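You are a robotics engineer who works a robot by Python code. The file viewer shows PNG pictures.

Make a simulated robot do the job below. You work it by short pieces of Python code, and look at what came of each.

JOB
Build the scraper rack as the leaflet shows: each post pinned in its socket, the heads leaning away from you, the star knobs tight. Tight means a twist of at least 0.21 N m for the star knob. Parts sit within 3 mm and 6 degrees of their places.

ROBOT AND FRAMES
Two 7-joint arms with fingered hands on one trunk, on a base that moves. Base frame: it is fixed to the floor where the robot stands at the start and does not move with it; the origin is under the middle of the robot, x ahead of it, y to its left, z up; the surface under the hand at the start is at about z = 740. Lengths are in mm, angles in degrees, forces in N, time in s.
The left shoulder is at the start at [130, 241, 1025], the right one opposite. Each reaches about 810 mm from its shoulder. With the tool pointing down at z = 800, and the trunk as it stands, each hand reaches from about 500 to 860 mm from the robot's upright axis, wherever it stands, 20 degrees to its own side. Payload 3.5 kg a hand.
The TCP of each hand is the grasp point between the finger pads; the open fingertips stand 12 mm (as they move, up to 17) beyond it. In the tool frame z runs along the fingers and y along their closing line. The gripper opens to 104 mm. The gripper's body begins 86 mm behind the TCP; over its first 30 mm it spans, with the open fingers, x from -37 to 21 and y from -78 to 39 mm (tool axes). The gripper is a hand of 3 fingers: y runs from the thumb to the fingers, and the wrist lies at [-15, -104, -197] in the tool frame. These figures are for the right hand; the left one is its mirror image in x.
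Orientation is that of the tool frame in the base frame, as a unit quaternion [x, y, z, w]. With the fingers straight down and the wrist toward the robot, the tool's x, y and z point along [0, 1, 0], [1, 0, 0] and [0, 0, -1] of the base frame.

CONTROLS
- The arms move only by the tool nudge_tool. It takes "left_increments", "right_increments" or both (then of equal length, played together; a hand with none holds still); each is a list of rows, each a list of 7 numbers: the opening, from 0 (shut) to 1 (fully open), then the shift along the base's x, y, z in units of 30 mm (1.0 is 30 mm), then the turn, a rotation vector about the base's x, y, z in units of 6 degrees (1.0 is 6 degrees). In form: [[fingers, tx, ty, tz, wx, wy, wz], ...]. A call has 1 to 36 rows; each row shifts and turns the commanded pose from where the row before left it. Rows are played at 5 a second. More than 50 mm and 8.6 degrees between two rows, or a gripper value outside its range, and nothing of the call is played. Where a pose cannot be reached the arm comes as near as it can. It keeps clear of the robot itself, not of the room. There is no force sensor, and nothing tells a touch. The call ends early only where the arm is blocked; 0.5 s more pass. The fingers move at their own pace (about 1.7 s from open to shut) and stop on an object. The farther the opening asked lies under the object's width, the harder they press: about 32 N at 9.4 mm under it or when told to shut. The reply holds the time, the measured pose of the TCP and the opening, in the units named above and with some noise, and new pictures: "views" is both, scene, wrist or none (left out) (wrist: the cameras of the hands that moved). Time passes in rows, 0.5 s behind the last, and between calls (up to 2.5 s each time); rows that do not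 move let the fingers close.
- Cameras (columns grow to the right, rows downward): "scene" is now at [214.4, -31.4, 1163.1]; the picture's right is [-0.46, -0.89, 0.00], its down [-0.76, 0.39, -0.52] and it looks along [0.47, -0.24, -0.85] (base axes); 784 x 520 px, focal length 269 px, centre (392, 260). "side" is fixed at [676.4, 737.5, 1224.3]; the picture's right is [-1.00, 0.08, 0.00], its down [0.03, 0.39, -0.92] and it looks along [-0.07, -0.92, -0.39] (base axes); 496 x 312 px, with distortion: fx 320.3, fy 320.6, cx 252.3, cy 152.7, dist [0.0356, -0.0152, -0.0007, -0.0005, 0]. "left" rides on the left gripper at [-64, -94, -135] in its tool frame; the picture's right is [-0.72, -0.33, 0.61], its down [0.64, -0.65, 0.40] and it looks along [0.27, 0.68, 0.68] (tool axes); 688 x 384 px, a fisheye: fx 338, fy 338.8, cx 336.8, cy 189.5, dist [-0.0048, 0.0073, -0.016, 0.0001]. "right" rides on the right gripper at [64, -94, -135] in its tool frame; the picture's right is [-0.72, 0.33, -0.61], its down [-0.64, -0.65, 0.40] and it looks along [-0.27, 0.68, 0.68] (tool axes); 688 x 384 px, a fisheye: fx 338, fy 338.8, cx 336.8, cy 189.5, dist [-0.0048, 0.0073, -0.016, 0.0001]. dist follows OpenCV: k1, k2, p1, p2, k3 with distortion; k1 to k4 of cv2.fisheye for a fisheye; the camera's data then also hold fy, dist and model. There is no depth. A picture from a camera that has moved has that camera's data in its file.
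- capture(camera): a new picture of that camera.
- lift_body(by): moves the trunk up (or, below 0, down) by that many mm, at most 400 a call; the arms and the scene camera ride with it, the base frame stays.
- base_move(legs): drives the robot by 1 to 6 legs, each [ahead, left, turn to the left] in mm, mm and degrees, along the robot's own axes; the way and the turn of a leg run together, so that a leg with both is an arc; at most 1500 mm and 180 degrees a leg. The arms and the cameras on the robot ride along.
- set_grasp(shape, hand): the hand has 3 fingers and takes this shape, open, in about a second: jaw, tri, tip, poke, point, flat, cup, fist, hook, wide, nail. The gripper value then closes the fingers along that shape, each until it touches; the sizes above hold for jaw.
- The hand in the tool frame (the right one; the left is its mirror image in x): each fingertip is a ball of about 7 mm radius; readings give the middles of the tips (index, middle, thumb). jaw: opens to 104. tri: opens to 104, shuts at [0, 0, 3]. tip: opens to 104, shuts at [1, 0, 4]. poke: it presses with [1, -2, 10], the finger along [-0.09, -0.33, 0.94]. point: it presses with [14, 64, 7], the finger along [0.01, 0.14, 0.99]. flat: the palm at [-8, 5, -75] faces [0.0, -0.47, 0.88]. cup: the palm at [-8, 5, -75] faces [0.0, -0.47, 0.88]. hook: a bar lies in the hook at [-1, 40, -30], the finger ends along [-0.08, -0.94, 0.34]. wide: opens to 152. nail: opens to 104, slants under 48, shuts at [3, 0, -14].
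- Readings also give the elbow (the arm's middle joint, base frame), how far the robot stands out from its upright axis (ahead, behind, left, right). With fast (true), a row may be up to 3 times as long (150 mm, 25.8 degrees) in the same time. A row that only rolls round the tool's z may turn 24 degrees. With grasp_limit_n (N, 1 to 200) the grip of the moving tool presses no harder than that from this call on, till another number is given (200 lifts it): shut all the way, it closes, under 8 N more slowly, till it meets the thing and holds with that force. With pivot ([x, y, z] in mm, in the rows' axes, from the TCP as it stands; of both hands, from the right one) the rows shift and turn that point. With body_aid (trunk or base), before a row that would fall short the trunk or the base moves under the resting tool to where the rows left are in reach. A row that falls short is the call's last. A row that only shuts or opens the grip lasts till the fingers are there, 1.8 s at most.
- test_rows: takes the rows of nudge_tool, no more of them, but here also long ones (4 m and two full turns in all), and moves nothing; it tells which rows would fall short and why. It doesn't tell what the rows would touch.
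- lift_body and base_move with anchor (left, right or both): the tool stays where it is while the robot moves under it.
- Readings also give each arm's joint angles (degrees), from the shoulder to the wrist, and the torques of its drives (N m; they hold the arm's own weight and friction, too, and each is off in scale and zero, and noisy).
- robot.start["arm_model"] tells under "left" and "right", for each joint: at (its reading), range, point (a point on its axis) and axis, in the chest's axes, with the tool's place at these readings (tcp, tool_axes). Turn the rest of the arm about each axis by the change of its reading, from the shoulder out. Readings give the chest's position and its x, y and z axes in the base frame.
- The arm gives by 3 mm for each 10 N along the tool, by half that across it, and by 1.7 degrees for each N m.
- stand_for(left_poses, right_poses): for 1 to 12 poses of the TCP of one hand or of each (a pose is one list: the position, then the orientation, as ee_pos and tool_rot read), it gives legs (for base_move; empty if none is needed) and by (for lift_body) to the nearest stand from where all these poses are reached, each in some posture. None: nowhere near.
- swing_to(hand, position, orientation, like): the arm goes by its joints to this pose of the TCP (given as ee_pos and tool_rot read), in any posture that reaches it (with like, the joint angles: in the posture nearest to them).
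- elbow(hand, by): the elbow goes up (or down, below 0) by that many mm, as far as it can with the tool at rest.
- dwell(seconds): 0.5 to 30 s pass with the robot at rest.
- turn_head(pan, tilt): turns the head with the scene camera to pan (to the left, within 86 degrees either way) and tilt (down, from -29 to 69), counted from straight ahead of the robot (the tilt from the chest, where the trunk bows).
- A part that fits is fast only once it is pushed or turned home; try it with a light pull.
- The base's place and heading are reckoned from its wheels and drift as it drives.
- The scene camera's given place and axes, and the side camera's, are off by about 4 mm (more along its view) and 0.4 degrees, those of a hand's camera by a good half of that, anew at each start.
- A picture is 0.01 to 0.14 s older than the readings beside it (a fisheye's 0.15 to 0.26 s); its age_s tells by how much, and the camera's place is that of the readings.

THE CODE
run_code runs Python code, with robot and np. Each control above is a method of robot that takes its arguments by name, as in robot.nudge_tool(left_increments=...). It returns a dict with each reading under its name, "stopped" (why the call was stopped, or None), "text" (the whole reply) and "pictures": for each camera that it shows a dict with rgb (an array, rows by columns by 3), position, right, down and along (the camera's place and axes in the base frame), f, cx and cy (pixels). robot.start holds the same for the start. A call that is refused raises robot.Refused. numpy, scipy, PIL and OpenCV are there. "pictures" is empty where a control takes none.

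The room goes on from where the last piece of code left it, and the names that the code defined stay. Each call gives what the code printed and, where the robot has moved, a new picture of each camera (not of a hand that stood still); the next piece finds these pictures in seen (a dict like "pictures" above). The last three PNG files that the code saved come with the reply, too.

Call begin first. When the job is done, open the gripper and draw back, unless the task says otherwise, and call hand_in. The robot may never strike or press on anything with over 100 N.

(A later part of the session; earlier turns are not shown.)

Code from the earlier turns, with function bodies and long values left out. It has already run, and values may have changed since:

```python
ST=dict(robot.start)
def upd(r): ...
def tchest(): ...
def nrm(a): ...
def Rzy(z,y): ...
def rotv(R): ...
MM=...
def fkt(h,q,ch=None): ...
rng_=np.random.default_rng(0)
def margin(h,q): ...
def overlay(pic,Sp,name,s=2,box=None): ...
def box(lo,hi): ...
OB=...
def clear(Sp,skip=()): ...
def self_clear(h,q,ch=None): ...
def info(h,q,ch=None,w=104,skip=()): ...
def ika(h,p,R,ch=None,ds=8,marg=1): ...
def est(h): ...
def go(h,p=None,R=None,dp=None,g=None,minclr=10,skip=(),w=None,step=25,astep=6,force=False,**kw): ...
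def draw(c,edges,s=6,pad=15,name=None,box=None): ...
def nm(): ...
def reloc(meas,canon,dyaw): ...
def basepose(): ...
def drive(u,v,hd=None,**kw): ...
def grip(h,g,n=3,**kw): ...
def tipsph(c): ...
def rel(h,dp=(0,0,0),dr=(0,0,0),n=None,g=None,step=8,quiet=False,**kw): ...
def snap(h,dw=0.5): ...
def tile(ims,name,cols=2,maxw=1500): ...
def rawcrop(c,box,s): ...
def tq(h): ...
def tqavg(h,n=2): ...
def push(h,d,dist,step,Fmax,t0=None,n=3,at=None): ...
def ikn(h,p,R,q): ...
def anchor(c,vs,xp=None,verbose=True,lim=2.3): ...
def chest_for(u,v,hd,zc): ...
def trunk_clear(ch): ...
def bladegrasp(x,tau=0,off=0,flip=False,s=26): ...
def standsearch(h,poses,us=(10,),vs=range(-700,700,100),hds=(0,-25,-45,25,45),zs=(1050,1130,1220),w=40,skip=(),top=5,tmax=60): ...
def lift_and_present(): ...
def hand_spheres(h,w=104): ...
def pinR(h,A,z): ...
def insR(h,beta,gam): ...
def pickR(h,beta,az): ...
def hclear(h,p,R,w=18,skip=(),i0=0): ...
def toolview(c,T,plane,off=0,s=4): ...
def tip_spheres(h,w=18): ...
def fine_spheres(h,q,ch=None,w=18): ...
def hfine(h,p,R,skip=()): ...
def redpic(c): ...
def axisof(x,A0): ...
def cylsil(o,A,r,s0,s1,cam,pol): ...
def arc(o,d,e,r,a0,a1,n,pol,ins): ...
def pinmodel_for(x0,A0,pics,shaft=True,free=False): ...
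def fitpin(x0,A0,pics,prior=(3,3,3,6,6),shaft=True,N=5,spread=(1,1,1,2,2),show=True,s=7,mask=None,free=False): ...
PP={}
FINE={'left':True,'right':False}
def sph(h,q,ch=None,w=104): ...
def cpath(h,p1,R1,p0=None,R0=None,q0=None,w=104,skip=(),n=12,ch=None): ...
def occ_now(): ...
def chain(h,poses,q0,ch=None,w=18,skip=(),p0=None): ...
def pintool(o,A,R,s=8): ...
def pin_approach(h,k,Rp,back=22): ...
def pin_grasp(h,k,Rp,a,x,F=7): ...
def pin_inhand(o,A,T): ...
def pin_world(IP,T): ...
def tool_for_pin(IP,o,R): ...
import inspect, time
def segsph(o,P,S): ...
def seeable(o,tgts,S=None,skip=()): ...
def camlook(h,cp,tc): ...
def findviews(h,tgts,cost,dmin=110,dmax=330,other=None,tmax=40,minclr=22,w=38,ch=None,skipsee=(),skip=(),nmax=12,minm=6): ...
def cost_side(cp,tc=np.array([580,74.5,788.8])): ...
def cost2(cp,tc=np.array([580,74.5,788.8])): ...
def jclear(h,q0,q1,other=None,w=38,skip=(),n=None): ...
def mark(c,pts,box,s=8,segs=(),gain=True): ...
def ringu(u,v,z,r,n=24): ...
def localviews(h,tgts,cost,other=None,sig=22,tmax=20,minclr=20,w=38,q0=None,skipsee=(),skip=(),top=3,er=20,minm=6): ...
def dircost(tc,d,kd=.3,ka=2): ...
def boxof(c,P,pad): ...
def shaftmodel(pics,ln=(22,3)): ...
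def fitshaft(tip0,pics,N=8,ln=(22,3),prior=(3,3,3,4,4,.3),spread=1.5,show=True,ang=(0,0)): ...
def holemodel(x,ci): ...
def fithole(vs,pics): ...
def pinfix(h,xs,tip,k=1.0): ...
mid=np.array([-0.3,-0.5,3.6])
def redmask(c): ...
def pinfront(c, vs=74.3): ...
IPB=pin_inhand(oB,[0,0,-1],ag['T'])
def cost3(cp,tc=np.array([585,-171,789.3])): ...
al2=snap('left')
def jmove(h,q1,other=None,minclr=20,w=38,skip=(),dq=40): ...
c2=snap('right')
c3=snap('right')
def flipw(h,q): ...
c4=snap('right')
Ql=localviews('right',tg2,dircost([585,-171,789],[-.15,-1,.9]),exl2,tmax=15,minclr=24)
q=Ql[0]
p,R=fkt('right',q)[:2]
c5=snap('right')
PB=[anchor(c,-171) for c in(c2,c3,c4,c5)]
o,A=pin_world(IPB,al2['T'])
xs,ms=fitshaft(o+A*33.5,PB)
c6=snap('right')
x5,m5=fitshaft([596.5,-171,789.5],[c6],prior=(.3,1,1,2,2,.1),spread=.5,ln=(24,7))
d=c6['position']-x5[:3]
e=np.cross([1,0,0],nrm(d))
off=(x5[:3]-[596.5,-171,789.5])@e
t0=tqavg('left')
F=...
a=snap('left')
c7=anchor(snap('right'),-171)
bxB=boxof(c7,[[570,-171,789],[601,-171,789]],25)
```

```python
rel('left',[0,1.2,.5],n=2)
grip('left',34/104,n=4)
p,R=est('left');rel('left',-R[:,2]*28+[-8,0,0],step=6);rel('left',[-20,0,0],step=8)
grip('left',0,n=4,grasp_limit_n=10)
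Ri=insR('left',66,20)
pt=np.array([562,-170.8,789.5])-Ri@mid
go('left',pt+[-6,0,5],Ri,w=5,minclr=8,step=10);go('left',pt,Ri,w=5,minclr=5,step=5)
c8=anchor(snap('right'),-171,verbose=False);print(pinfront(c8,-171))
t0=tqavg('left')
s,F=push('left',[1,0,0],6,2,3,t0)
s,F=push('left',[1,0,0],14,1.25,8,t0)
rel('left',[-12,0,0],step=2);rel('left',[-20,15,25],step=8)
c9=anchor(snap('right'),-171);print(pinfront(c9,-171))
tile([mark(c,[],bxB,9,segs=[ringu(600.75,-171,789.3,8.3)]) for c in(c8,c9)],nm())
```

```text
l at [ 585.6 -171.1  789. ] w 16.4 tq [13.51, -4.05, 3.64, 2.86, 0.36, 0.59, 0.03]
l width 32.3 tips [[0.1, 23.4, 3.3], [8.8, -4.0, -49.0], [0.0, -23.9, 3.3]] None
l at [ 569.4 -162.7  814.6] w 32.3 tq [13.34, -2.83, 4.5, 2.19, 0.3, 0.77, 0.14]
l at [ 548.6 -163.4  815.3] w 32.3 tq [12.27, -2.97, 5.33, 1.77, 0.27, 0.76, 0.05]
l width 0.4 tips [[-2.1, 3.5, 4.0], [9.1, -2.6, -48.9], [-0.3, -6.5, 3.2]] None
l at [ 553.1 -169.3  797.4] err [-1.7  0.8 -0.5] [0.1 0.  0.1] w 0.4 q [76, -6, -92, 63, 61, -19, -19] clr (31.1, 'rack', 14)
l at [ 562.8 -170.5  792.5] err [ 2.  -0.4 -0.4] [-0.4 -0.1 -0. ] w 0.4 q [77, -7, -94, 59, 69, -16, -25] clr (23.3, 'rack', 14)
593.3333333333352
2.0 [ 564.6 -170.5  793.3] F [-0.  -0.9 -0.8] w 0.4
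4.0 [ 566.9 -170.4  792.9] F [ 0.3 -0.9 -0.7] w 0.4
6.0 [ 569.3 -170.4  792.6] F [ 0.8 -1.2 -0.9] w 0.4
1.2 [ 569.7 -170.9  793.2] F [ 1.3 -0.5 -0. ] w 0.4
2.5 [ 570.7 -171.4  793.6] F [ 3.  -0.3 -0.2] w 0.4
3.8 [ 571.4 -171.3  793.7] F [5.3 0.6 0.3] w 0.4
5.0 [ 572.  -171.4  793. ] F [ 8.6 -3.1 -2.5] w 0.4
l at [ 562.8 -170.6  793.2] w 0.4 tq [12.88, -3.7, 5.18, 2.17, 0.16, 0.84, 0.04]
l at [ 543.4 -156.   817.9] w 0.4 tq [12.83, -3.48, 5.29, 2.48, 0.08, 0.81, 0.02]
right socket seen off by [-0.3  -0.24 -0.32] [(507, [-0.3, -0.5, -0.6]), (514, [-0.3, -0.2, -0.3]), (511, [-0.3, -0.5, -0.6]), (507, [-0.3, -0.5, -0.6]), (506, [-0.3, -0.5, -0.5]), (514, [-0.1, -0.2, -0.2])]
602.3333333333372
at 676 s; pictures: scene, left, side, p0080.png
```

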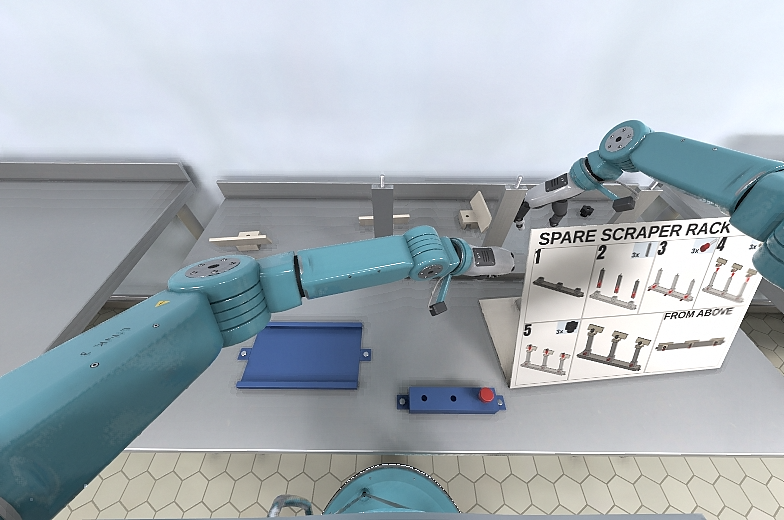

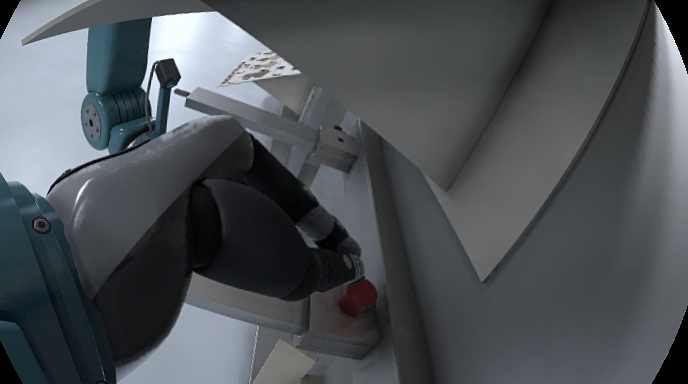

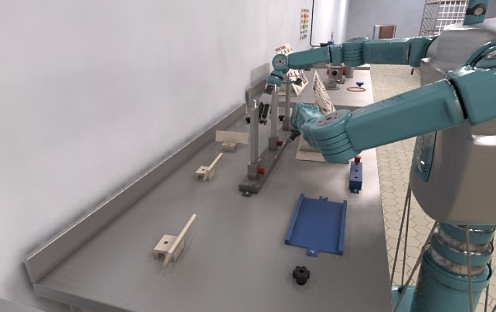

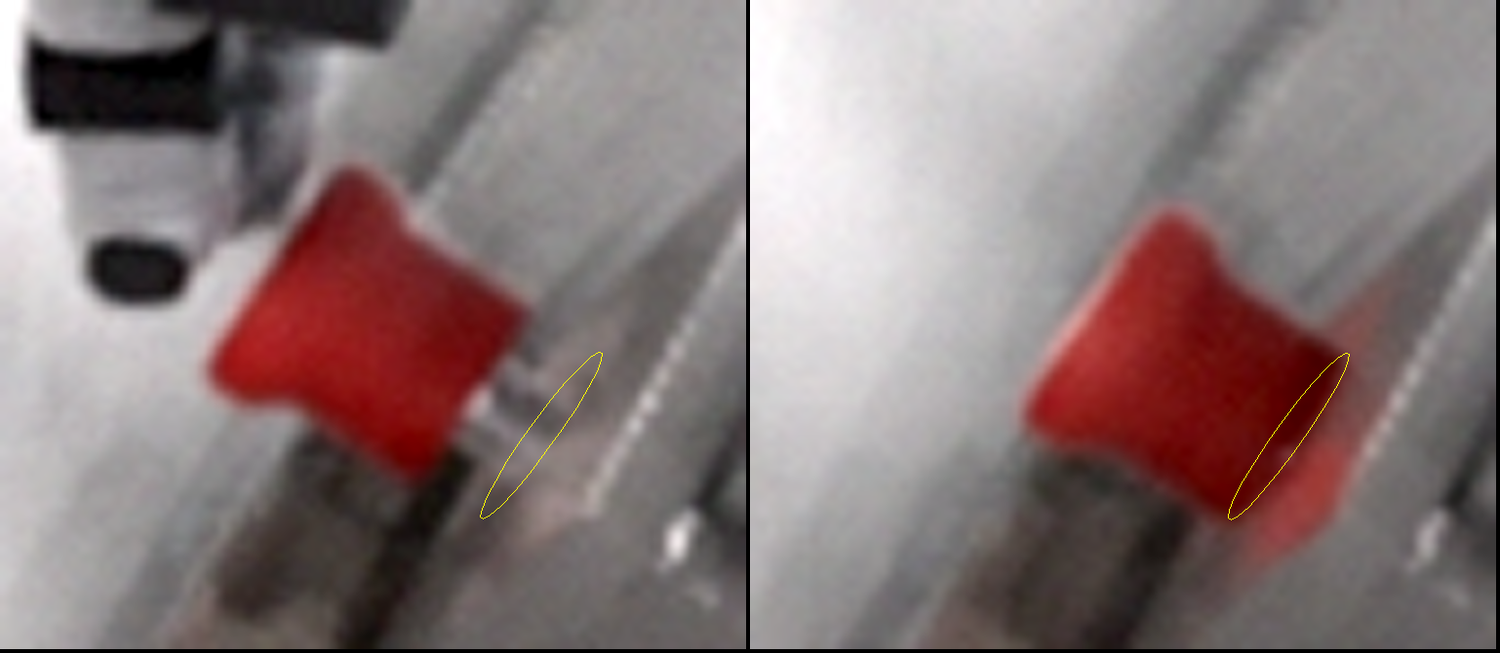

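```python
OB['pinBin']=box([580,-182,778],[601,-160,800])
def insR2(side,h,beta,gam):
    # side=+1: wrist on the left (+v) of the pin, -1: on the right; gam>0 leans the hand toward the wrist side
    b,g=np.radians([beta,gam]);z=np.array([np.cos(b),-side*np.sin(b)*np.sin(g),-np.sin(b)*np.cos(g)]);y=np.array([0,-side*np.cos(g),np.sin(g)])
    return Rzy(z,y)
print(np.abs(insR2(1,'left',70,25)-insR('left',70,25)).max(),np.abs(insR2(-1,'right',70,25)-insR('right',70,25)).max())
res=[]
for h in('left','right'):
    m_=np.array([-0.3 if h=='left' else .3,-0.5,3.6])
    for side in(1,-1):
        out=[]
        for beta in range(70,116,3):
            for gam in range(-30,66,5):
                R=insR2(side,h,beta,gam);cs=[hfine(h,np.array([u,-416.5,789.3])-R@m_,R) for u in(555,565,574)]
                out.append((min(c[0] for c in cs),beta,gam,cs[0],cs[2]))
        out.sort(key=lambda t:-t[0]);print(h,side)
        for o in out[:6]:print('   ',o)
```

```text
1.1102230246251565e-16 1.1102230246251565e-16
left 1
    (13.5, 79, 20, (14.7, 'leaf', 49), (13.5, 'rack', 14))
    (12.9, 82, 20, (18.6, 'leaf', 49), (12.9, 'post3', 23))
    (12.4, 79, 25, (12.7, 'gus0_10', 53), (12.4, 'rack', 14))
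    (12.4, 82, 25, (13.7, 'gus0_7', 49), (12.4, 'rack', 14))
    (12.0, 82, 15, (12.0, 'leaf', 49), (12.8, 'post3', 26))
    (8.1, 79, 15, (8.1, 'leaf', 53), (14.6, 'rack', 14))
left -1
    (8.4, 94, 40, (8.4, 'gus1_7', 26), (9.0, 'post3', 6))
    (8.4, 97, 50, (11.5, 'gus1_6', 26), (8.4, 'rack', 14))
    (8.0, 94, 45, (8.0, 'gus1_6', 26), (9.1, 'rack', 14))
    (7.8, 94, 55, (7.9, 'gus1_6', 26), (7.8, 'rack', 14))
    (7.6, 97, 45, (12.9, 'gus1_6', 26), (7.6, 'post3', 5))
    (7.6, 97, 55, (12.3, 'gus1_5', 26), (7.6, 'rack', 15))
right 1
    (13.6, 88, 20, (17.0, 'leaf', 53), (13.6, 'post3', 21))
    (12.7, 88, 25, (13.7, 'gus0_10', 53), (12.7, 'rack', 14))
    (9.8, 91, 30, (19.2, 'gus0_9', 53), (9.8, 'post3', 21))
    (9.1, 88, 30, (9.1, 'gus0_9', 53), (11.7, 'rack', 14))
    (8.9, 88, 15, (8.9, 'leaf', 53), (13.6, 'post3', 21))
    (8.7, 91, 10, (9.9, 'leaf', 53), (8.7, 'post3', 21))
right -1
    (9.2, 91, 40, (9.5, 'gus1_4', 19), (9.2, 'sock3', 12))
    (8.1, 91, 45, (8.1, 'gus1_3', 18), (8.7, 'rack', 14))
    (7.6, 88, 35, (7.6, 'gus1_5', 20), (9.1, 'post3', 23))
    (7.4, 94, 40, (12.2, 'gus1_3', 18), (7.4, 'sock3', 12))
    (7.4, 94, 45, (10.7, 'gus1_3', 18), (7.4, 'sock3', 12))
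    (7.4, 94, 50, (9.8, 'gus1_3', 19), (7.4, 'sock3', 12))
at 676 s; pictures: none, as the robot has not moved
```

```python
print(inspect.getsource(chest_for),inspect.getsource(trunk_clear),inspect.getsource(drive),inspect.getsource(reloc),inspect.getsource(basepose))
print(basepose(),tchest())
NT=len(tip_spheres('right'))
def bestfine(h,p,R,ch=None,skip=(),ds=10,w=18):
    S=[q for q in ika(h,p,R,ch,ds) if q[1]<100]
    if not S:return None,-99
    def sc(q):return min(clear(fine_spheres(h,q,ch,w)[NT:],skip)[0],40)*.6+min(margin(h,q),25)+min(self_clear(h,q,ch),40)*.6-max(0,20-abs(q[5]))*.4-max(0,25-q[3])*.5
    q=max(S,key=sc);return q,sc(q)
for az in range(-30,91,15):
    Rp=pickR('right',91,az);pg=pintool(PP['C'][:3],[0,0,-1],Rp)
    print(az,hfine('right',pg,Rp,('pinC',)),(pg+Rp@[-15,-104,-197]).round())
    q,s=bestfine('right',pg,Rp,skip=('pinC',));print('    ',round(s),info('right',q,w=20,skip=('pinC',)))
```

```text
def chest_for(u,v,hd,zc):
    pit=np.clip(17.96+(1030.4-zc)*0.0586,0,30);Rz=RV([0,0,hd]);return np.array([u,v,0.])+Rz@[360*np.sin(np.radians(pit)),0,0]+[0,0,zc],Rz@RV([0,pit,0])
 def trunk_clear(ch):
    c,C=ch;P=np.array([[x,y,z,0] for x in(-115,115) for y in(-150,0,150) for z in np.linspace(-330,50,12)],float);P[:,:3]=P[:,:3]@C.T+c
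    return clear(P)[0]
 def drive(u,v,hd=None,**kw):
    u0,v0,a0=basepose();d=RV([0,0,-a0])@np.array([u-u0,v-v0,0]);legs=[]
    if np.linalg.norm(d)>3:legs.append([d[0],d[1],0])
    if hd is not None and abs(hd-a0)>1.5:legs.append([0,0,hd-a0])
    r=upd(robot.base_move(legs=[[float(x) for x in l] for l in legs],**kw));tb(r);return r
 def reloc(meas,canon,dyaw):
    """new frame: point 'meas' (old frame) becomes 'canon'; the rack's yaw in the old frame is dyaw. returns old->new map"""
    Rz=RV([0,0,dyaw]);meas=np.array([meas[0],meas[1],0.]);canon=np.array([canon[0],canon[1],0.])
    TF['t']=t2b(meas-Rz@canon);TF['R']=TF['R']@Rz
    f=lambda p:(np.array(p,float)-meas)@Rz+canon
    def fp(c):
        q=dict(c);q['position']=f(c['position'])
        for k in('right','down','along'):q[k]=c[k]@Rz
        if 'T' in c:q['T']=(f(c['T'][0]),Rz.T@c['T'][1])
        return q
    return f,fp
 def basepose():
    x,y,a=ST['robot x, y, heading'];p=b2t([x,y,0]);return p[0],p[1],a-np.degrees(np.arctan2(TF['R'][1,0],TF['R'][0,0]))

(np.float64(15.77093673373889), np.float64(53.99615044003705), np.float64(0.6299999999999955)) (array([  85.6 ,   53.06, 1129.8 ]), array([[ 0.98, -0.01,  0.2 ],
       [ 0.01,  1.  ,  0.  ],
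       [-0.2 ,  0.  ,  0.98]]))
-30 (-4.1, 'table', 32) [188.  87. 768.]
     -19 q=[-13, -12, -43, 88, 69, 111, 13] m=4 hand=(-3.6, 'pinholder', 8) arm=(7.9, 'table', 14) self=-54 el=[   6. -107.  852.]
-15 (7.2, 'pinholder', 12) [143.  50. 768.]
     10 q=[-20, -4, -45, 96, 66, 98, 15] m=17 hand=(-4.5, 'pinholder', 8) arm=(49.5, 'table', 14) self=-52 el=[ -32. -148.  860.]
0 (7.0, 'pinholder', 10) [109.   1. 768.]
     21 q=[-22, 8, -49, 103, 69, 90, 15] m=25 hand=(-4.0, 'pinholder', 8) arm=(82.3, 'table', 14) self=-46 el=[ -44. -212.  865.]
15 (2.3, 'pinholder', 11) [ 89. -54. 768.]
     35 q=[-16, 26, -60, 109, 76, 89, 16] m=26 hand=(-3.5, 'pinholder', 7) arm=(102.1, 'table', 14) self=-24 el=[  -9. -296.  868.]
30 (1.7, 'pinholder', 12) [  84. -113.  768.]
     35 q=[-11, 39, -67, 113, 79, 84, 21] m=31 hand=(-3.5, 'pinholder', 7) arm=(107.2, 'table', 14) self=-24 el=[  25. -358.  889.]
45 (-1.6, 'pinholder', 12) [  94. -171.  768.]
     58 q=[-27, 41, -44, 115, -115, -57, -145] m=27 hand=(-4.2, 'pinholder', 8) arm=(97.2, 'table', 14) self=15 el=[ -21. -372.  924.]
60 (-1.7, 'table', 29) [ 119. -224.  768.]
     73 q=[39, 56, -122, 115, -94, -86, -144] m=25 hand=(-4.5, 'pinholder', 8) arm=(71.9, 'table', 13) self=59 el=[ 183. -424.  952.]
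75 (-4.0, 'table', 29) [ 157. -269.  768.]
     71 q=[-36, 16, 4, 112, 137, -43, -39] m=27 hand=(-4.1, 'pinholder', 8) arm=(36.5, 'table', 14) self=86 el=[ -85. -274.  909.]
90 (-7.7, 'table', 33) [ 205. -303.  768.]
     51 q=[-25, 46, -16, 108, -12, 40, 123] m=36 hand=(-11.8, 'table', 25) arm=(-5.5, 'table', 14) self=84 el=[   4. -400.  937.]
at 676 s; pictures: none, as the robot has not moved
```

```python
for beta in(82,85,88,91):
    print(beta,[(az,hfine('right',pintool(PP['C'][:3],[0,0,-1],pickR('right',beta,az),s=9),pickR('right',beta,az),('pinC',))[:2]) for az in(-10,0,10,20,45,55,65,75)])
mR=np.array([.3,-0.5,3.6])
for beta,gam in((85,30),(85,35),(88,30),(88,35),(88,40),(91,35),(91,40),(94,45)):
    R=insR2(-1,'right',beta,gam);print(beta,gam,[hfine('right',np.array([u,-416.5,789.3])-R@mR,R)[:2] for u in(553,557,574,580)])
R=insR2(-1,'right',90,38);out=[]
for v in(-400,-500,-600,-700,-800):
  for hd in(-10,10,30):
    for z in(1060,1130,1200):
        ch=chest_for(16,v,hd,z);ss=[bestfine('right',np.array([u,-416.5,789.3])-R@mR,R,ch,ds=15) for u in(550,578)]
        out.append((min(s[1] for s in ss),v,hd,z,round(trunk_clear(ch)),ss[0][0],ch))
out.sort(key=lambda t:-t[0])
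for o in out[:14]:print(round(o[0]),o[1:5],info('right',o[5],o[6],w=14))
```

```text
82 [(-10, (9.0, 'pinholder')), (0, (9.0, 'pinholder')), (10, (8.8, 'pinholder')), (20, (6.7, 'pinholder')), (45, (4.7, 'pinholder')), (55, (5.6, 'pinholder')), (65, (6.8, 'pinholder')), (75, (7.7, 'pinholder'))]
85 [(-10, (9.0, 'pinholder')), (0, (9.0, 'pinholder')), (10, (7.4, 'pinholder')), (20, (5.1, 'pinholder')), (45, (2.9, 'pinholder')), (55, (3.9, 'pinholder')), (65, (5.3, 'pinholder')), (75, (6.2, 'pinholder'))]
88 [(-10, (9.0, 'pinholder')), (0, (8.4, 'pinholder')), (10, (5.9, 'pinholder')), (20, (3.5, 'pinholder')), (45, (1.1, 'pinholder')), (55, (2.3, 'pinholder')), (65, (3.2, 'table')), (75, (3.2, 'table'))]
91 [(-10, (7.9, 'pinholder')), (0, (7.3, 'pinholder')), (10, (4.6, 'pinholder')), (20, (1.9, 'pinholder')), (45, (-0.7, 'pinholder')), (55, (0.6, 'pinholder')), (65, (-3.0, 'table')), (75, (-3.0, 'table'))]
85 30 [(3.7, 'gus1_6'), (7.7, 'gus1_6'), (9.4, 'post3'), (3.8, 'post3')]
85 35 [(1.8, 'gus1_5'), (5.4, 'gus1_5'), (10.4, 'rack'), (7.2, 'sock3')]
88 30 [(7.7, 'gus1_5'), (11.7, 'gus1_5'), (4.6, 'post3'), (-0.6, 'post3')]
88 35 [(5.8, 'gus1_5'), (9.5, 'gus1_5'), (9.1, 'post3'), (5.1, 'post3')]
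88 40 [(4.0, 'gus1_5'), (7.9, 'gus1_5'), (9.5, 'rack'), (5.1, 'sock3')]
91 35 [(9.6, 'gus1_4'), (13.2, 'gus1_4'), (5.3, 'post3'), (2.2, 'post3')]
91 40 [(7.6, 'gus1_4'), (11.5, 'gus1_4'), (9.2, 'sock3'), (3.3, 'sock3')]
94 45 [(8.8, 'gus1_3'), (12.7, 'gus1_3'), (7.4, 'sock3'), (1.4, 'sock3')]
73 (-400, -10, 1060, 65) q=[103, 16, -121, 72, 18, 45, 61] m=26 hand=(4.1, 'gus1_3', 18) arm=(44.9, 'leaf', 13) self=132 el=[ 373. -768. 1024.]
73 (-400, 10, 1060, 65) q=[101, 54, -116, 98, 10, 34, 59] m=31 hand=(4.1, 'gus1_3', 18) arm=(52.1, 'leaf', 13) self=227 el=[ 409. -807. 1024.]
73 (-400, 10, 1130, 86) q=[86, 45, -113, 81, 12, 41, 52] m=34 hand=(4.1, 'gus1_3', 18) arm=(46.9, 'leaf', 13) self=206 el=[ 400. -776. 1049.]
73 (-400, 30, 1060, 31) q=[-12, 90, -7, 111, 5, 36, 56] m=33 hand=(4.2, 'gus1_3', 18) arm=(50.8, 'leaf', 13) self=251 el=[ 410. -798. 1036.]
73 (-400, 30, 1130, 58) q=[70, 78, -101, 97, 16, 40, 42] m=46 hand=(4.1, 'gus1_3', 18) arm=(48.0, 'leaf', 13) self=265 el=[ 427. -775. 1073.]
73 (-400, 30, 1200, 124) q=[59, 65, -102, 78, 22, 47, 35] m=45 hand=(4.1, 'gus1_3', 18) arm=(41.5, 'leaf', 12) self=249 el=[ 428. -741. 1097.]
73 (-500, 10, 1060, 65) q=[101, 39, -116, 95, 24, 24, 52] m=31 hand=(4.1, 'gus1_3', 18) arm=(59.1, 'leaf', 13) self=190 el=[ 451. -838. 1020.]
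73 (-500, 10, 1130, 86) q=[86, 32, -113, 77, 19, 32, 50] m=34 hand=(4.1, 'gus1_3', 18) arm=(53.3, 'leaf', 13) self=172 el=[ 428. -809. 1040.]
73 (-500, 10, 1200, 139) q=[75, 19, -121, 51, 29, 47, 44] m=26 hand=(4.1, 'gus1_3', 18) arm=(42.5, 'leaf', 12) self=133 el=[ 401. -750. 1071.]
73 (-500, 30, 1060, 31) q=[30, 68, -34, 113, 135, -26, -77] m=29 hand=(4.2, 'gus1_3', 18) arm=(59.5, 'leaf', 14) self=212 el=[ 424. -858.  935.]
73 (-500, 30, 1130, 58) q=[86, 64, -117, 98, 36, 29, 29] m=30 hand=(4.1, 'gus1_3', 18) arm=(56.2, 'leaf', 13) self=234 el=[ 475. -812. 1069.]
73 (-500, 30, 1200, 124) q=[69, 53, -111, 78, 35, 38, 29] m=36 hand=(4.1, 'gus1_3', 18) arm=(50.6, 'leaf', 13) self=221 el=[ 459. -780. 1089.]
73 (-600, 10, 1060, 75) q=[78, 25, -81, 85, 128, -23, -67] m=36 hand=(4.1, 'gus1_3', 18) arm=(55.5, 'tableR', 10) self=152 el=[ 443. -871.  923.]
73 (-600, 10, 1130, 95) q=[83, 16, -108, 66, 16, 27, 56] m=39 hand=(4.2, 'gus1_3', 18) arm=(56.8, 'leaf', 13) self=131 el=[ 436. -829. 1021.]
at 676 s; pictures: none, as the robot has not moved
```

```python
p,R=est('left')
go('left',[510,-60,860],R,w=14,minclr=20)
go('left',[470,200,960],R,w=14,minclr=20)
exl=fine_spheres('left',ST['left_joint angles'],w=14)
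go('right',dp=[0,0,60],w=38,minclr=18,step=12)
go('right',dp=[0,0,140],w=38,minclr=18)
print(ST['right_joint angles'])
for az in(60,66,72):
    Rp=pickR('right',86,az);pg=pintool(PP['C'][:3],[0,0,-1],Rp,s=9);print(az,hfine('right',pg,Rp,('pinC',)))
    S=[q for q in ika('right',pg,Rp,None,10,marg=12) if q[1]<100 and self_clear('right',q)>30 and clear(fine_spheres('right',q)[NT:],('pinC',))[0]>8]
    for q in S[::2]:print('    ',np.round(q).astype(int).tolist(),round(margin('right',q)),clear(fine_spheres('right',q)[NT:]),round(self_clear('right',q)),fkt('right',q)[2][3].round())
```

```text
l at [509.9 -60.3 859.6] err [-0.1 -0.3 -0.4] [ 0. -0.  0.] w 0.4 q [73, 19, -81, 102, 47, -34, -8] clr (36.9, 'pinBin', 0)
l at [468.6 199.8 962.3] err [-1.4 -0.2  2.3] [-0.   0.  -0.1] w 0.4 q [82, 72, -74, 128, 107, -33, -52] clr (92.0, 'leaf', 5)
r at [ 667.3 -282.1  901.9] err [-0.7 -0.4 -0.9] [-0. -0.  0.] w 38.1 q [105, 42, -103, 51, 122, -66, -73] clr (24.1, 'leaf', 40)
r at [ 668.9 -283.  1043. ] err [ 1.6 -0.9  1. ] [ 0.1  0.  -0. ] w 38.1 q [118, 36, -100, 41, 122, -83, -71] clr (48.1, 'post2', 6)
[118.4, 36.5, -99.6, 40.7, 121.8, -83.2, -71.0]
60 (4.1, 'pinholder', 12)
     [43, 58, -127, 120, -90, -85, -149] 20 (66.2, 'table', 24) 54 [ 190. -429.  963.]
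     [28, 62, -108, 120, -94, -76, -149] 23 (66.2, 'table', 24) 54 [ 151. -439.  963.]
     [11, 63, -87, 120, -99, -68, -148] 24 (66.2, 'table', 24) 54 [ 110. -442.  962.]
     [-7, 61, -66, 120, -105, -59, -146] 24 (66.1, 'table', 24) 54 [  69. -438.  960.]
     [-20, 56, -49, 120, -111, -50, -142] 24 (66.0, 'table', 24) 54 [  29. -427.  958.]
     [-30, 50, -36, 120, -119, -42, -137] 24 (65.9, 'table', 24) 54 [  -8. -409.  955.]
     [-36, 43, -26, 120, -130, -35, -129] 24 (65.9, 'table', 24) 54 [ -41. -386.  951.]
     [-40, 35, -18, 120, -145, -29, -116] 19 (66.4, 'table', 24) 54 [ -70. -356.  947.]
     [-42, 27, -11, 120, 14, 25, 82] 24 (67.8, 'table', 25) 53 [ -93. -323.  942.]
     [-44, 11, 1, 120, 149, -28, -58] 15 (73.7, 'table', 24) 54 [-119. -246.  933.]
     [-44, 2, 6, 120, 133, -34, -45] 22 (73.8, 'table', 25) 53 [-122. -205.  928.]
66 (4.9, 'pinholder', 12)
     [49, 60, -131, 119, -93, -81, -145] 16 (53.7, 'table', 24) 70 [ 199. -436.  979.]
     [34, 64, -112, 119, -97, -72, -144] 25 (53.7, 'table', 24) 70 [ 160. -446.  978.]
     [14, 66, -89, 119, -103, -63, -142] 25 (53.6, 'table', 24) 70 [ 119. -450.  975.]
     [-5, 64, -66, 119, -109, -54, -140] 25 (53.5, 'table', 24) 70 [  78. -447.  972.]
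     [-19, 59, -48, 119, -116, -46, -135] 25 (53.5, 'table', 24) 70 [  39. -436.  967.]
     [-29, 53, -34, 119, -126, -38, -128] 25 (53.5, 'table', 24) 70 [   2. -419.  962.]
     [-35, 46, -24, 119, -139, -32, -118] 25 (53.9, 'table', 24) 70 [ -31. -396.  955.]
     [-39, 38, -16, 119, 23, 27, 77] 25 (55.3, 'table', 25) 70 [ -59. -368.  949.]
     [-42, 21, -3, 119, -22, 27, 117] 24 (61.7, 'table', 25) 70 [ -99. -299.  934.]
     [-42, 13, 3, 119, -40, 31, 133] 24 (63.5, 'table', 24) 70 [-110. -260.  927.]
     [-41, 5, 8, 119, -53, 38, 144] 25 (61.8, 'table', 24) 61 [-113. -220.  920.]
72 (5.4, 'pinholder', 12)
     [41, 66, -117, 118, -101, -68, -139] 26 (40.2, 'table', 24) 85 [ 171. -451.  991.]
     [20, 68, -93, 118, -106, -59, -136] 26 (40.2, 'table', 24) 85 [ 130. -456.  987.]
     [-1, 67, -67, 118, -113, -51, -133] 26 (40.2, 'table', 24) 85 [  90. -453.  982.]
     [-17, 62, -47, 118, -122, -43, -127] 26 (40.3, 'table', 24) 85 [  51. -444.  975.]
     [-27, 56, -33, 118, -133, -36, -119] 26 (40.8, 'table', 24) 85 [  15. -429.  967.]
     [-34, 48, -22, 118, -148, -30, -106] 16 (42.1, 'table', 24) 85 [ -18. -407.  959.]
     [-37, 41, -14, 118, 12, 27, 91] 26 (44.8, 'table', 25) 85 [ -47. -380.  949.]
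     [-40, 24, -1, 118, 150, -30, -52] 14 (52.3, 'table', 25) 85 [ -87. -312.  930.]
     [-39, 16, 4, 118, 134, -35, -39] 26 (50.0, 'table', 25) 85 [ -98. -274.  920.]
     [-38, 8, 10, 118, 123, -42, -30] 26 (48.5, 'table', 25) 72 [-101. -235.  911.]
     [-37, 0, 15, 118, 114, -50, -24] 23 (47.4, 'table', 25) 39 [ -98. -196.  903.]
at 686 s; pictures: scene, right, left, side
```

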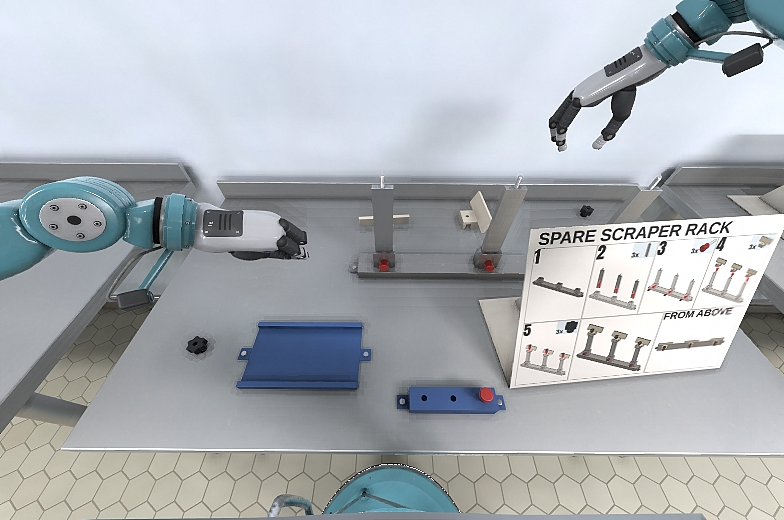

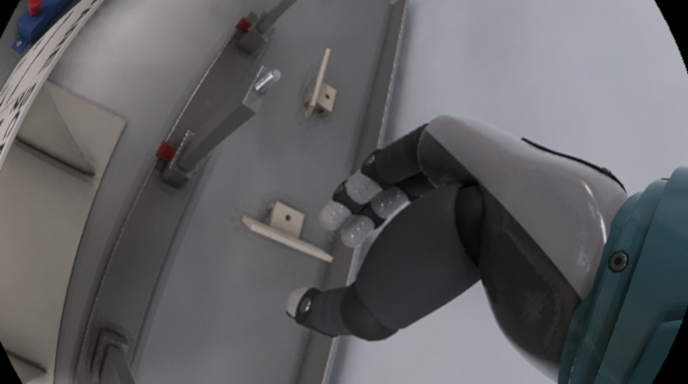

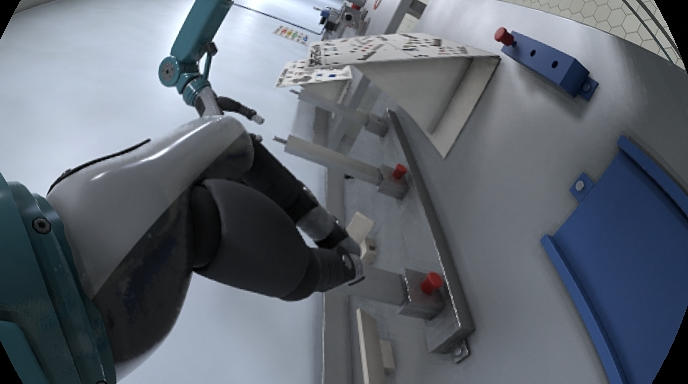

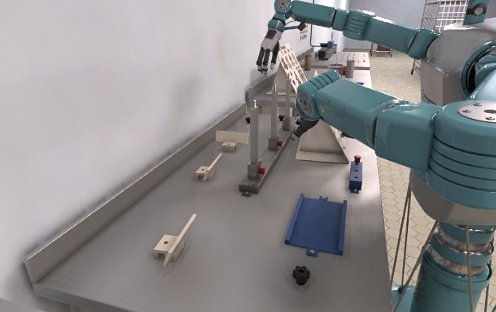

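```python
def jplan(h,q1,other=None,minclr=40,w=38,skip=(),q0=None,tmax=25):
    q0=np.array(ST[h+'_joint angles']) if q0 is None else np.array(q0,float);q1=np.array(q1,float)
    c=jclear(h,q0,q1,other,w,skip)
    if c[0]>=minclr:print('direct',c);return [q1]
    lo=MM[h]['rng'][:,0]+12;hi=MM[h]['rng'][:,1]-12;hi[1]=min(hi[1],98);t0=time.time();bb=(c[0]-1e3,None)
    while time.time()-t0<tmax:
        qm=np.clip(bb[1]+rng_.normal(size=7)*8 if bb[1] is not None and rng_.random()<.5 else q0+(q1-q0)*rng_.uniform(.2,.8)+rng_.normal(size=7)*rng_.choice([15,30,45]),lo,hi)
        if jclear(h,qm,qm,other,w,skip,n=1)[0]<minclr:continue
        L=np.linalg.norm(qm-q0)+np.linalg.norm(qm-q1)
        c1=jclear(h,q0,qm,other,w,skip,n=12)[0]
        if min(c1,minclr+15)-L*.05<bb[0]:continue
        s=min(c1,jclear(h,qm,q1,other,w,skip,n=12)[0],minclr+15)-L*.05
        if s>bb[0]:bb=(s,qm)
    qm=bb[1];print('via',qm.round(),fkt(h,qm)[0].round(),jclear(h,q0,qm,other,w,skip),jclear(h,qm,q1,other,w,skip));return [qm,q1]
upd(robot.set_grasp(shape='tip',hand='right'));FINE['right']=True
grip('right',38/104,n=2)
Rp=pickR('right',86,70);pg=pintool(PP['C'][:3],[0,0,-1],Rp,s=9)
qg=ikn('right',pg,Rp,[-5,65,-67,118,69,52,45]);print(info('right',qg,w=38,skip=('pinC',)))
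qpre=ikn('right',pg-Rp[:,2]*45+[0,0,70],Rp,qg);print(info('right',qpre,w=38))
W=jplan('right',qpre,exl,minclr=45,tmax=15)
chain('right',[(pg-Rp[:,2]*60+[0,0,20],Rp),(pg-Rp[:,2]*22,Rp),(pg,Rp),(pg+[0,0,50],Rp)],qpre,w=38,skip=('pinC',))
```

```text
r width 35.7 tips [[0.1, 25.1, 3.5], [-8.8, -3.8, -46.6], [0.3, -27.1, 2.8]] None
q=[-3, 66, -66, 118, 68, 52, 45] m=26 hand=(-2.2, 'leaf', 11) arm=(56.9, 'table', 14) self=80 el=[  85. -451.  978.]
q=[-9, 84, -65, 132, 70, 60, 46] m=12 hand=(47.5, 'leaf', 11) arm=(114.6, 'table', 14) self=65 el=[ 102. -484. 1067.]
via [ 97.  73. -30. 132. -26.  24.  29.] [ 347.  -76. 1408.] (80.1, 'stud2', 4) (44.2, 'leaf', 11)
   [ 287. -162.  811.] {'q': array([ -8.4,  77.4, -65.4, 120.2,  64.6,  60.4,  52.7]), 'clr': (33.4, 'table', 29), 'm': 13, 'err': 0.0, 'self': 65}
   [ 300. -126.  789.] {'q': array([ -5.6,  68.7, -64.8, 117.5,  65.7,  54.2,  48.9]), 'clr': (8.9, 'table', 29), 'm': 24, 'err': 0.0, 'self': 75}
   [ 308. -106.  787.] {'q': array([ -4.5,  65.3, -64.3, 118.1,  67.6,  51. ,  45.4]), 'clr': (5.3, 'pinholder', 12), 'm': 26, 'err': 0.0, 'self': 80}
   [ 308. -106.  837.] {'q': array([ -6.6,  72.5, -62.4, 129.6,  73.7,  50.8,  38.9]), 'clr': (8.6, 'pinholder', 12), 'm': 14, 'err': 0.0, 'self': 76}
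at 691 s; pictures: scene, side
```

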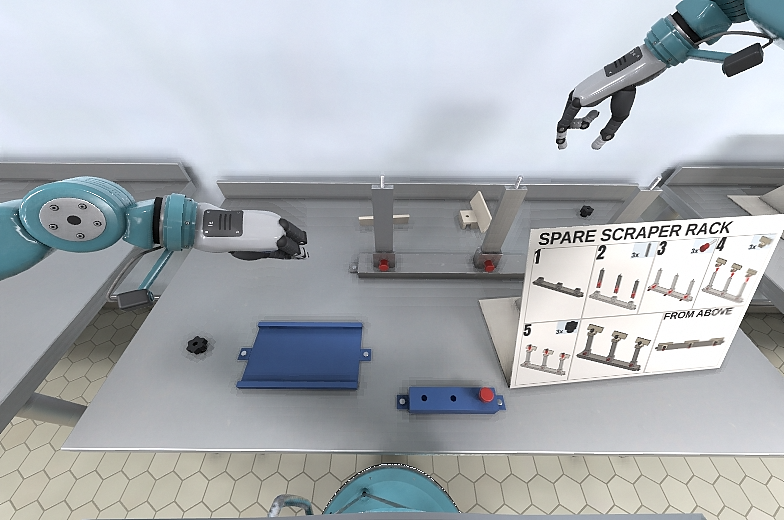

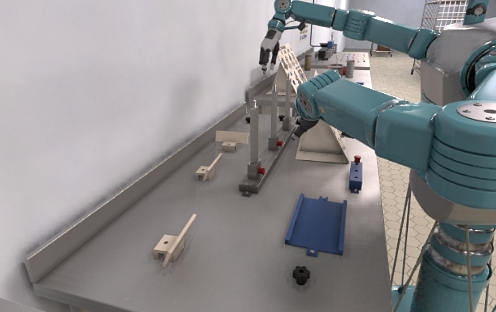

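```python
print(clear(fine_spheres('right',qg,w=38),('pin','table')))
for q in W:jmove('right',q,exl,minclr=35,dq=45)
go('right',pg-Rp[:,2]*45+[0,0,20],Rp,g=38/104,w=38,minclr=15,step=15)
a=snap('right')
x,_=fitpin(np.r_[PP['C'][:3],0,0],[0,0,-1],[a],prior=(3,3,.05,.1,.1),shaft=False,N=3,spread=(1,1,0,0,0));print(x[:3]-PP['C'][:3])
l=snap('left')
overlay(l,fine_spheres('right',ST['right_joint angles'],w=38)[:NT],nm(),s=5,box=(430,0,640,120))
```

```text
(13.9, 'leaf', 10)
jpath (80.1, 'stud2', 4)
r at [ 349.4  -76.6 1403.1] q [98, 74, -32, 132, -24, 24, 26]
jpath (40.9, 'leaf', 11)
r at [ 293.2 -148.9  855.3] q [-6, 84, -68, 132, 70, 60, 46]
r at [ 294.4 -148.1  810.4] err [ 1.9 -0.   0. ] [ 0.1  0.1 -0.1] w 36.1 q [-9, 76, -63, 122, 66, 58, 50] clr (31.2, 'table', 29)
[64, 64, 64]
fit [ 307.82 -102.33  778.04   -0.     -0.  ] sd [0.19 0.18 0.05 0.1  0.1 ] n 10 med 0.06
[-1.27  0.35 -0.  ]
at 708 s; pictures: scene, right, side, p0081.png, p0082.png
```

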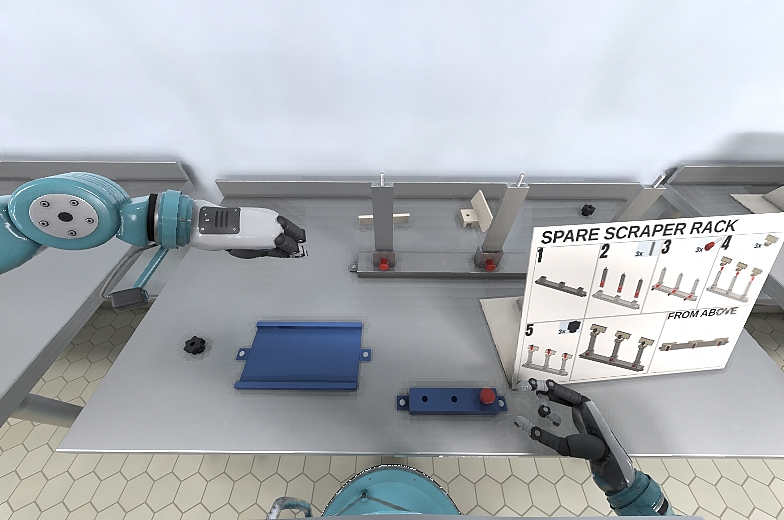

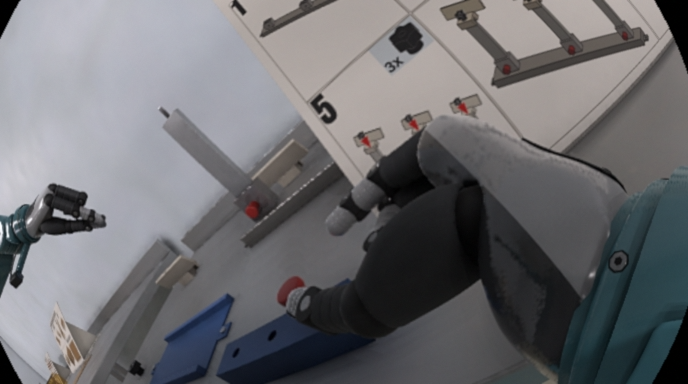

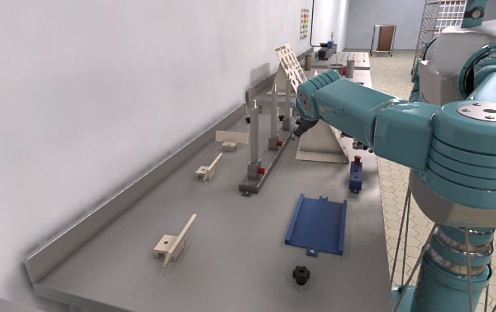

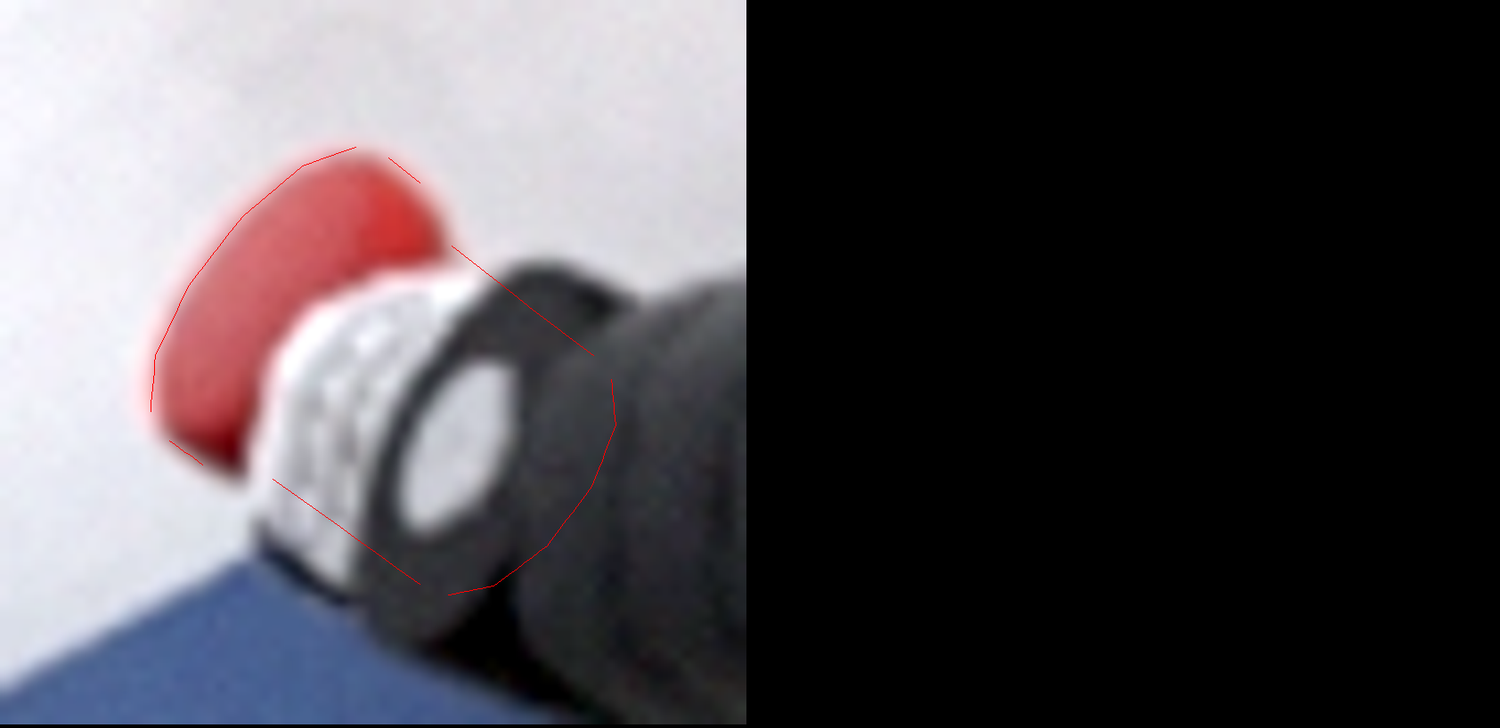

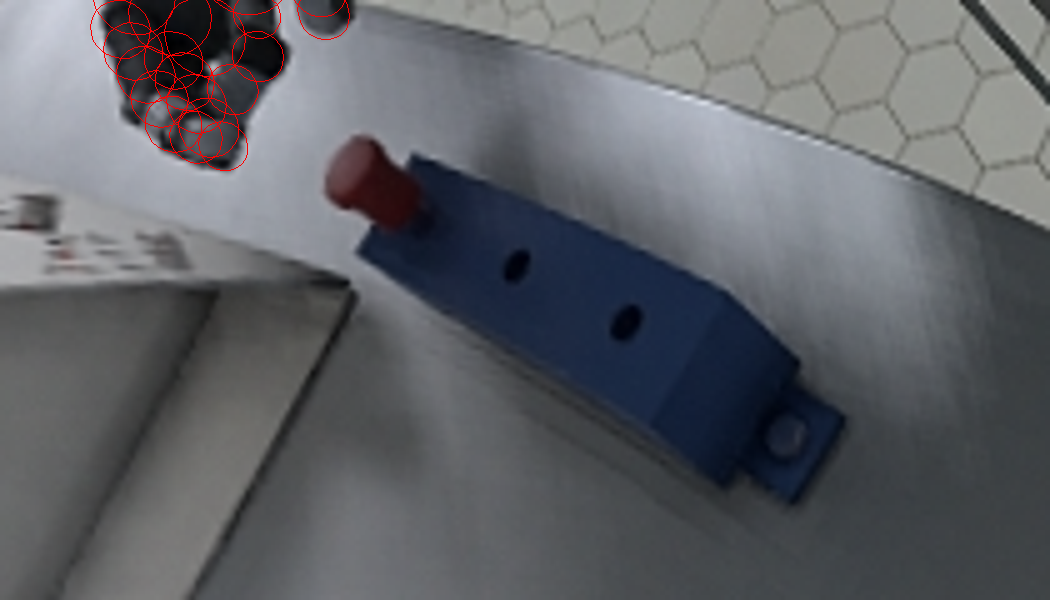

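```python
print(tchest()[0])
go('right',pg-Rp[:,2]*18+[0,0,3],Rp,w=38,minclr=4,skip=('pinC',),step=6)
a=snap('right');l=snap('left')
x,_=fitpin(np.r_[PP['C'][:3],0,0],[0,0,-1],[a],prior=(3,3,.05,.1,.1),shaft=False,N=3,spread=(1,1,0,0,0),show=False);print(x[:3]-PP['C'][:3])
x2,_=fitpin(np.r_[PP['C'][:3],0,0],[0,0,-1],[a,l],prior=(3,3,1,.1,.1),shaft=False,N=3,spread=(1,1,0,0,0));print(x2[:3]-PP['C'][:3])
```

```text
[  87.63   54.92 1124.3 ]
r at [ 300.4 -122.6  790.2] err [-1.4  0.2 -1.4] [-0.  -0.1  0.1] w 36.1 q [-7, 69, -63, 119, 66, 54, 48] clr (11.6, 'table', 29)
[145, 145, 145]
fit [ 308.1  -101.65  778.02   -0.02   -0.03] sd [0.17 0.12 0.05 0.1  0.1 ] n 21 med 0.18
[-0.99  1.03 -0.03]
[238, 238, 238]
fit [ 309.9  -100.53  777.26   -0.01   -0.03] sd [0.17 0.14 0.09 0.1  0.1 ] n 34 med 0.27
[ 0.81  2.15 -0.78]
at 713 s; pictures: scene, right, side, p0083.png
```

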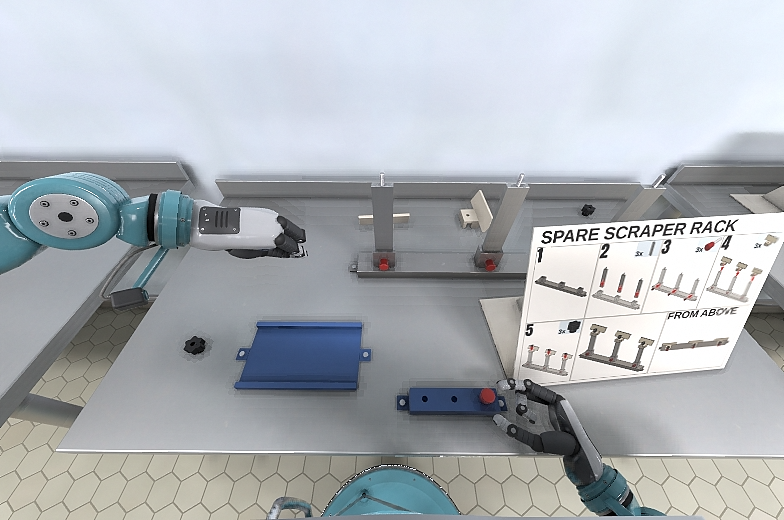

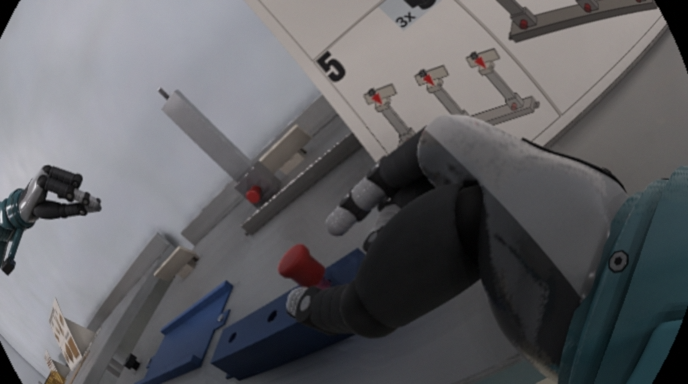

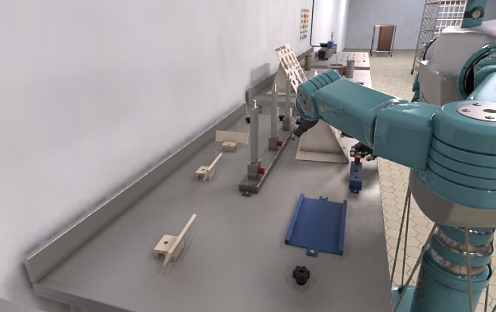

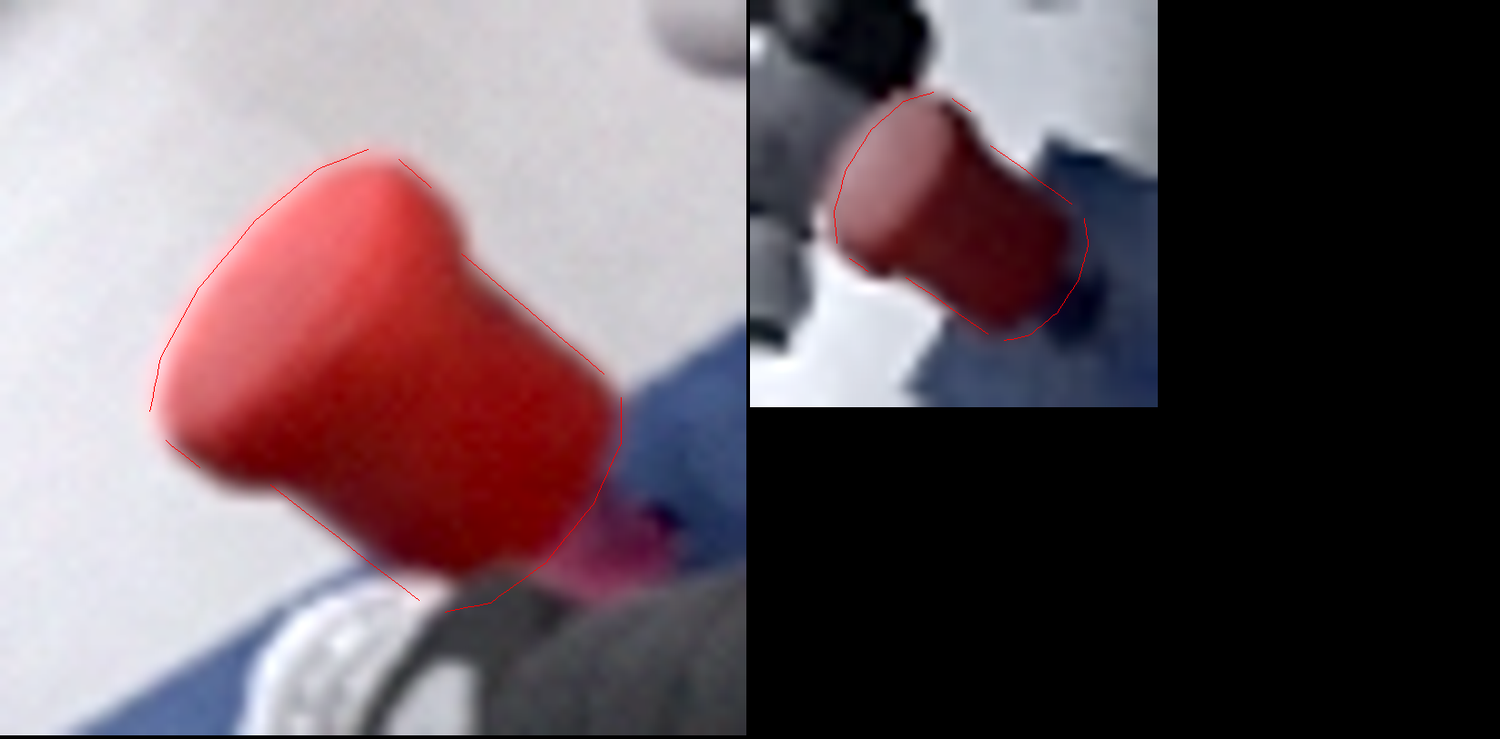

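```python
oC=np.array([308.7,-101.4,777.8]);pgc=oC+[0,0,8.3]-Rp@mR
rel('right',pgc-a['T'][0],rotv(Rp@a['T'][1].T),step=4)
grip('right',26/104,n=2);a=snap('right');tp=tipsph(a);print((tp[0]+tp[2])[:3]/2,oC+[0,0,8.3])
grip('right',0,n=3,grasp_limit_n=7);ag=snap('right',1.0);print(ag['w'],ag['tips'])
IPC=pin_inhand(oC,[0,0,-1],ag['T']);print(IPC)
rel('right',[0,0,10],step=3);rel('right',[0,0,38],step=6)
al=snap('right');l=snap('left');print(al['w'],al['tips'])
o,A=pin_world(IPC,al['T'])
tile([rawcrop(c,(280,200,385,305),6) for c in(ag,al)]+[mark(l,[o,o+A*33.5],boxof(l,[o,o+A*33.5],25),8)],nm(),cols=3)
```

```text
r at [ 306.6 -104.8  786.4] w 36.1 tq [0.82, 7.15, 1.24, 4.05, -0.42, 0.7, 0.04]
r width 25.1 tips [[0.9, 19.6, 4.3], [-8.8, -3.8, -46.6], [-0.5, -20.9, 3.1]] None
[ 307.47 -101.85  786.49] [ 308.7 -101.4  786.1]
r width 12.3 tips [[0.5, 14.1, 4.0], [-8.5, -3.4, -53.6], [0.1, -14.0, 3.0]] None
12.3 [[  0.5  14.1   4. ]
 [ -7.4  -2.2 -59.4]
 [  0.1 -14.    3. ]]
(array([-8.41,  0.36,  5.12]), array([-1.  , -0.  ,  0.07]))
r at [ 307.3 -104.1  796.3] w 12.3 tq [0.59, 7.34, 1.47, 3.94, -0.54, 0.71, -0.03]
r at [ 306.9 -104.3  833.5] w 12.3 tq [0.65, 6.91, 1.53, 3.86, -0.58, 0.74, 0.0]
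12.3 [[  0.5  14.1   4. ]
 [ -7.4  -2.2 -59.4]
 [  0.1 -14.    3. ]]
at 725 s; pictures: scene, right, side, p0084.png
```

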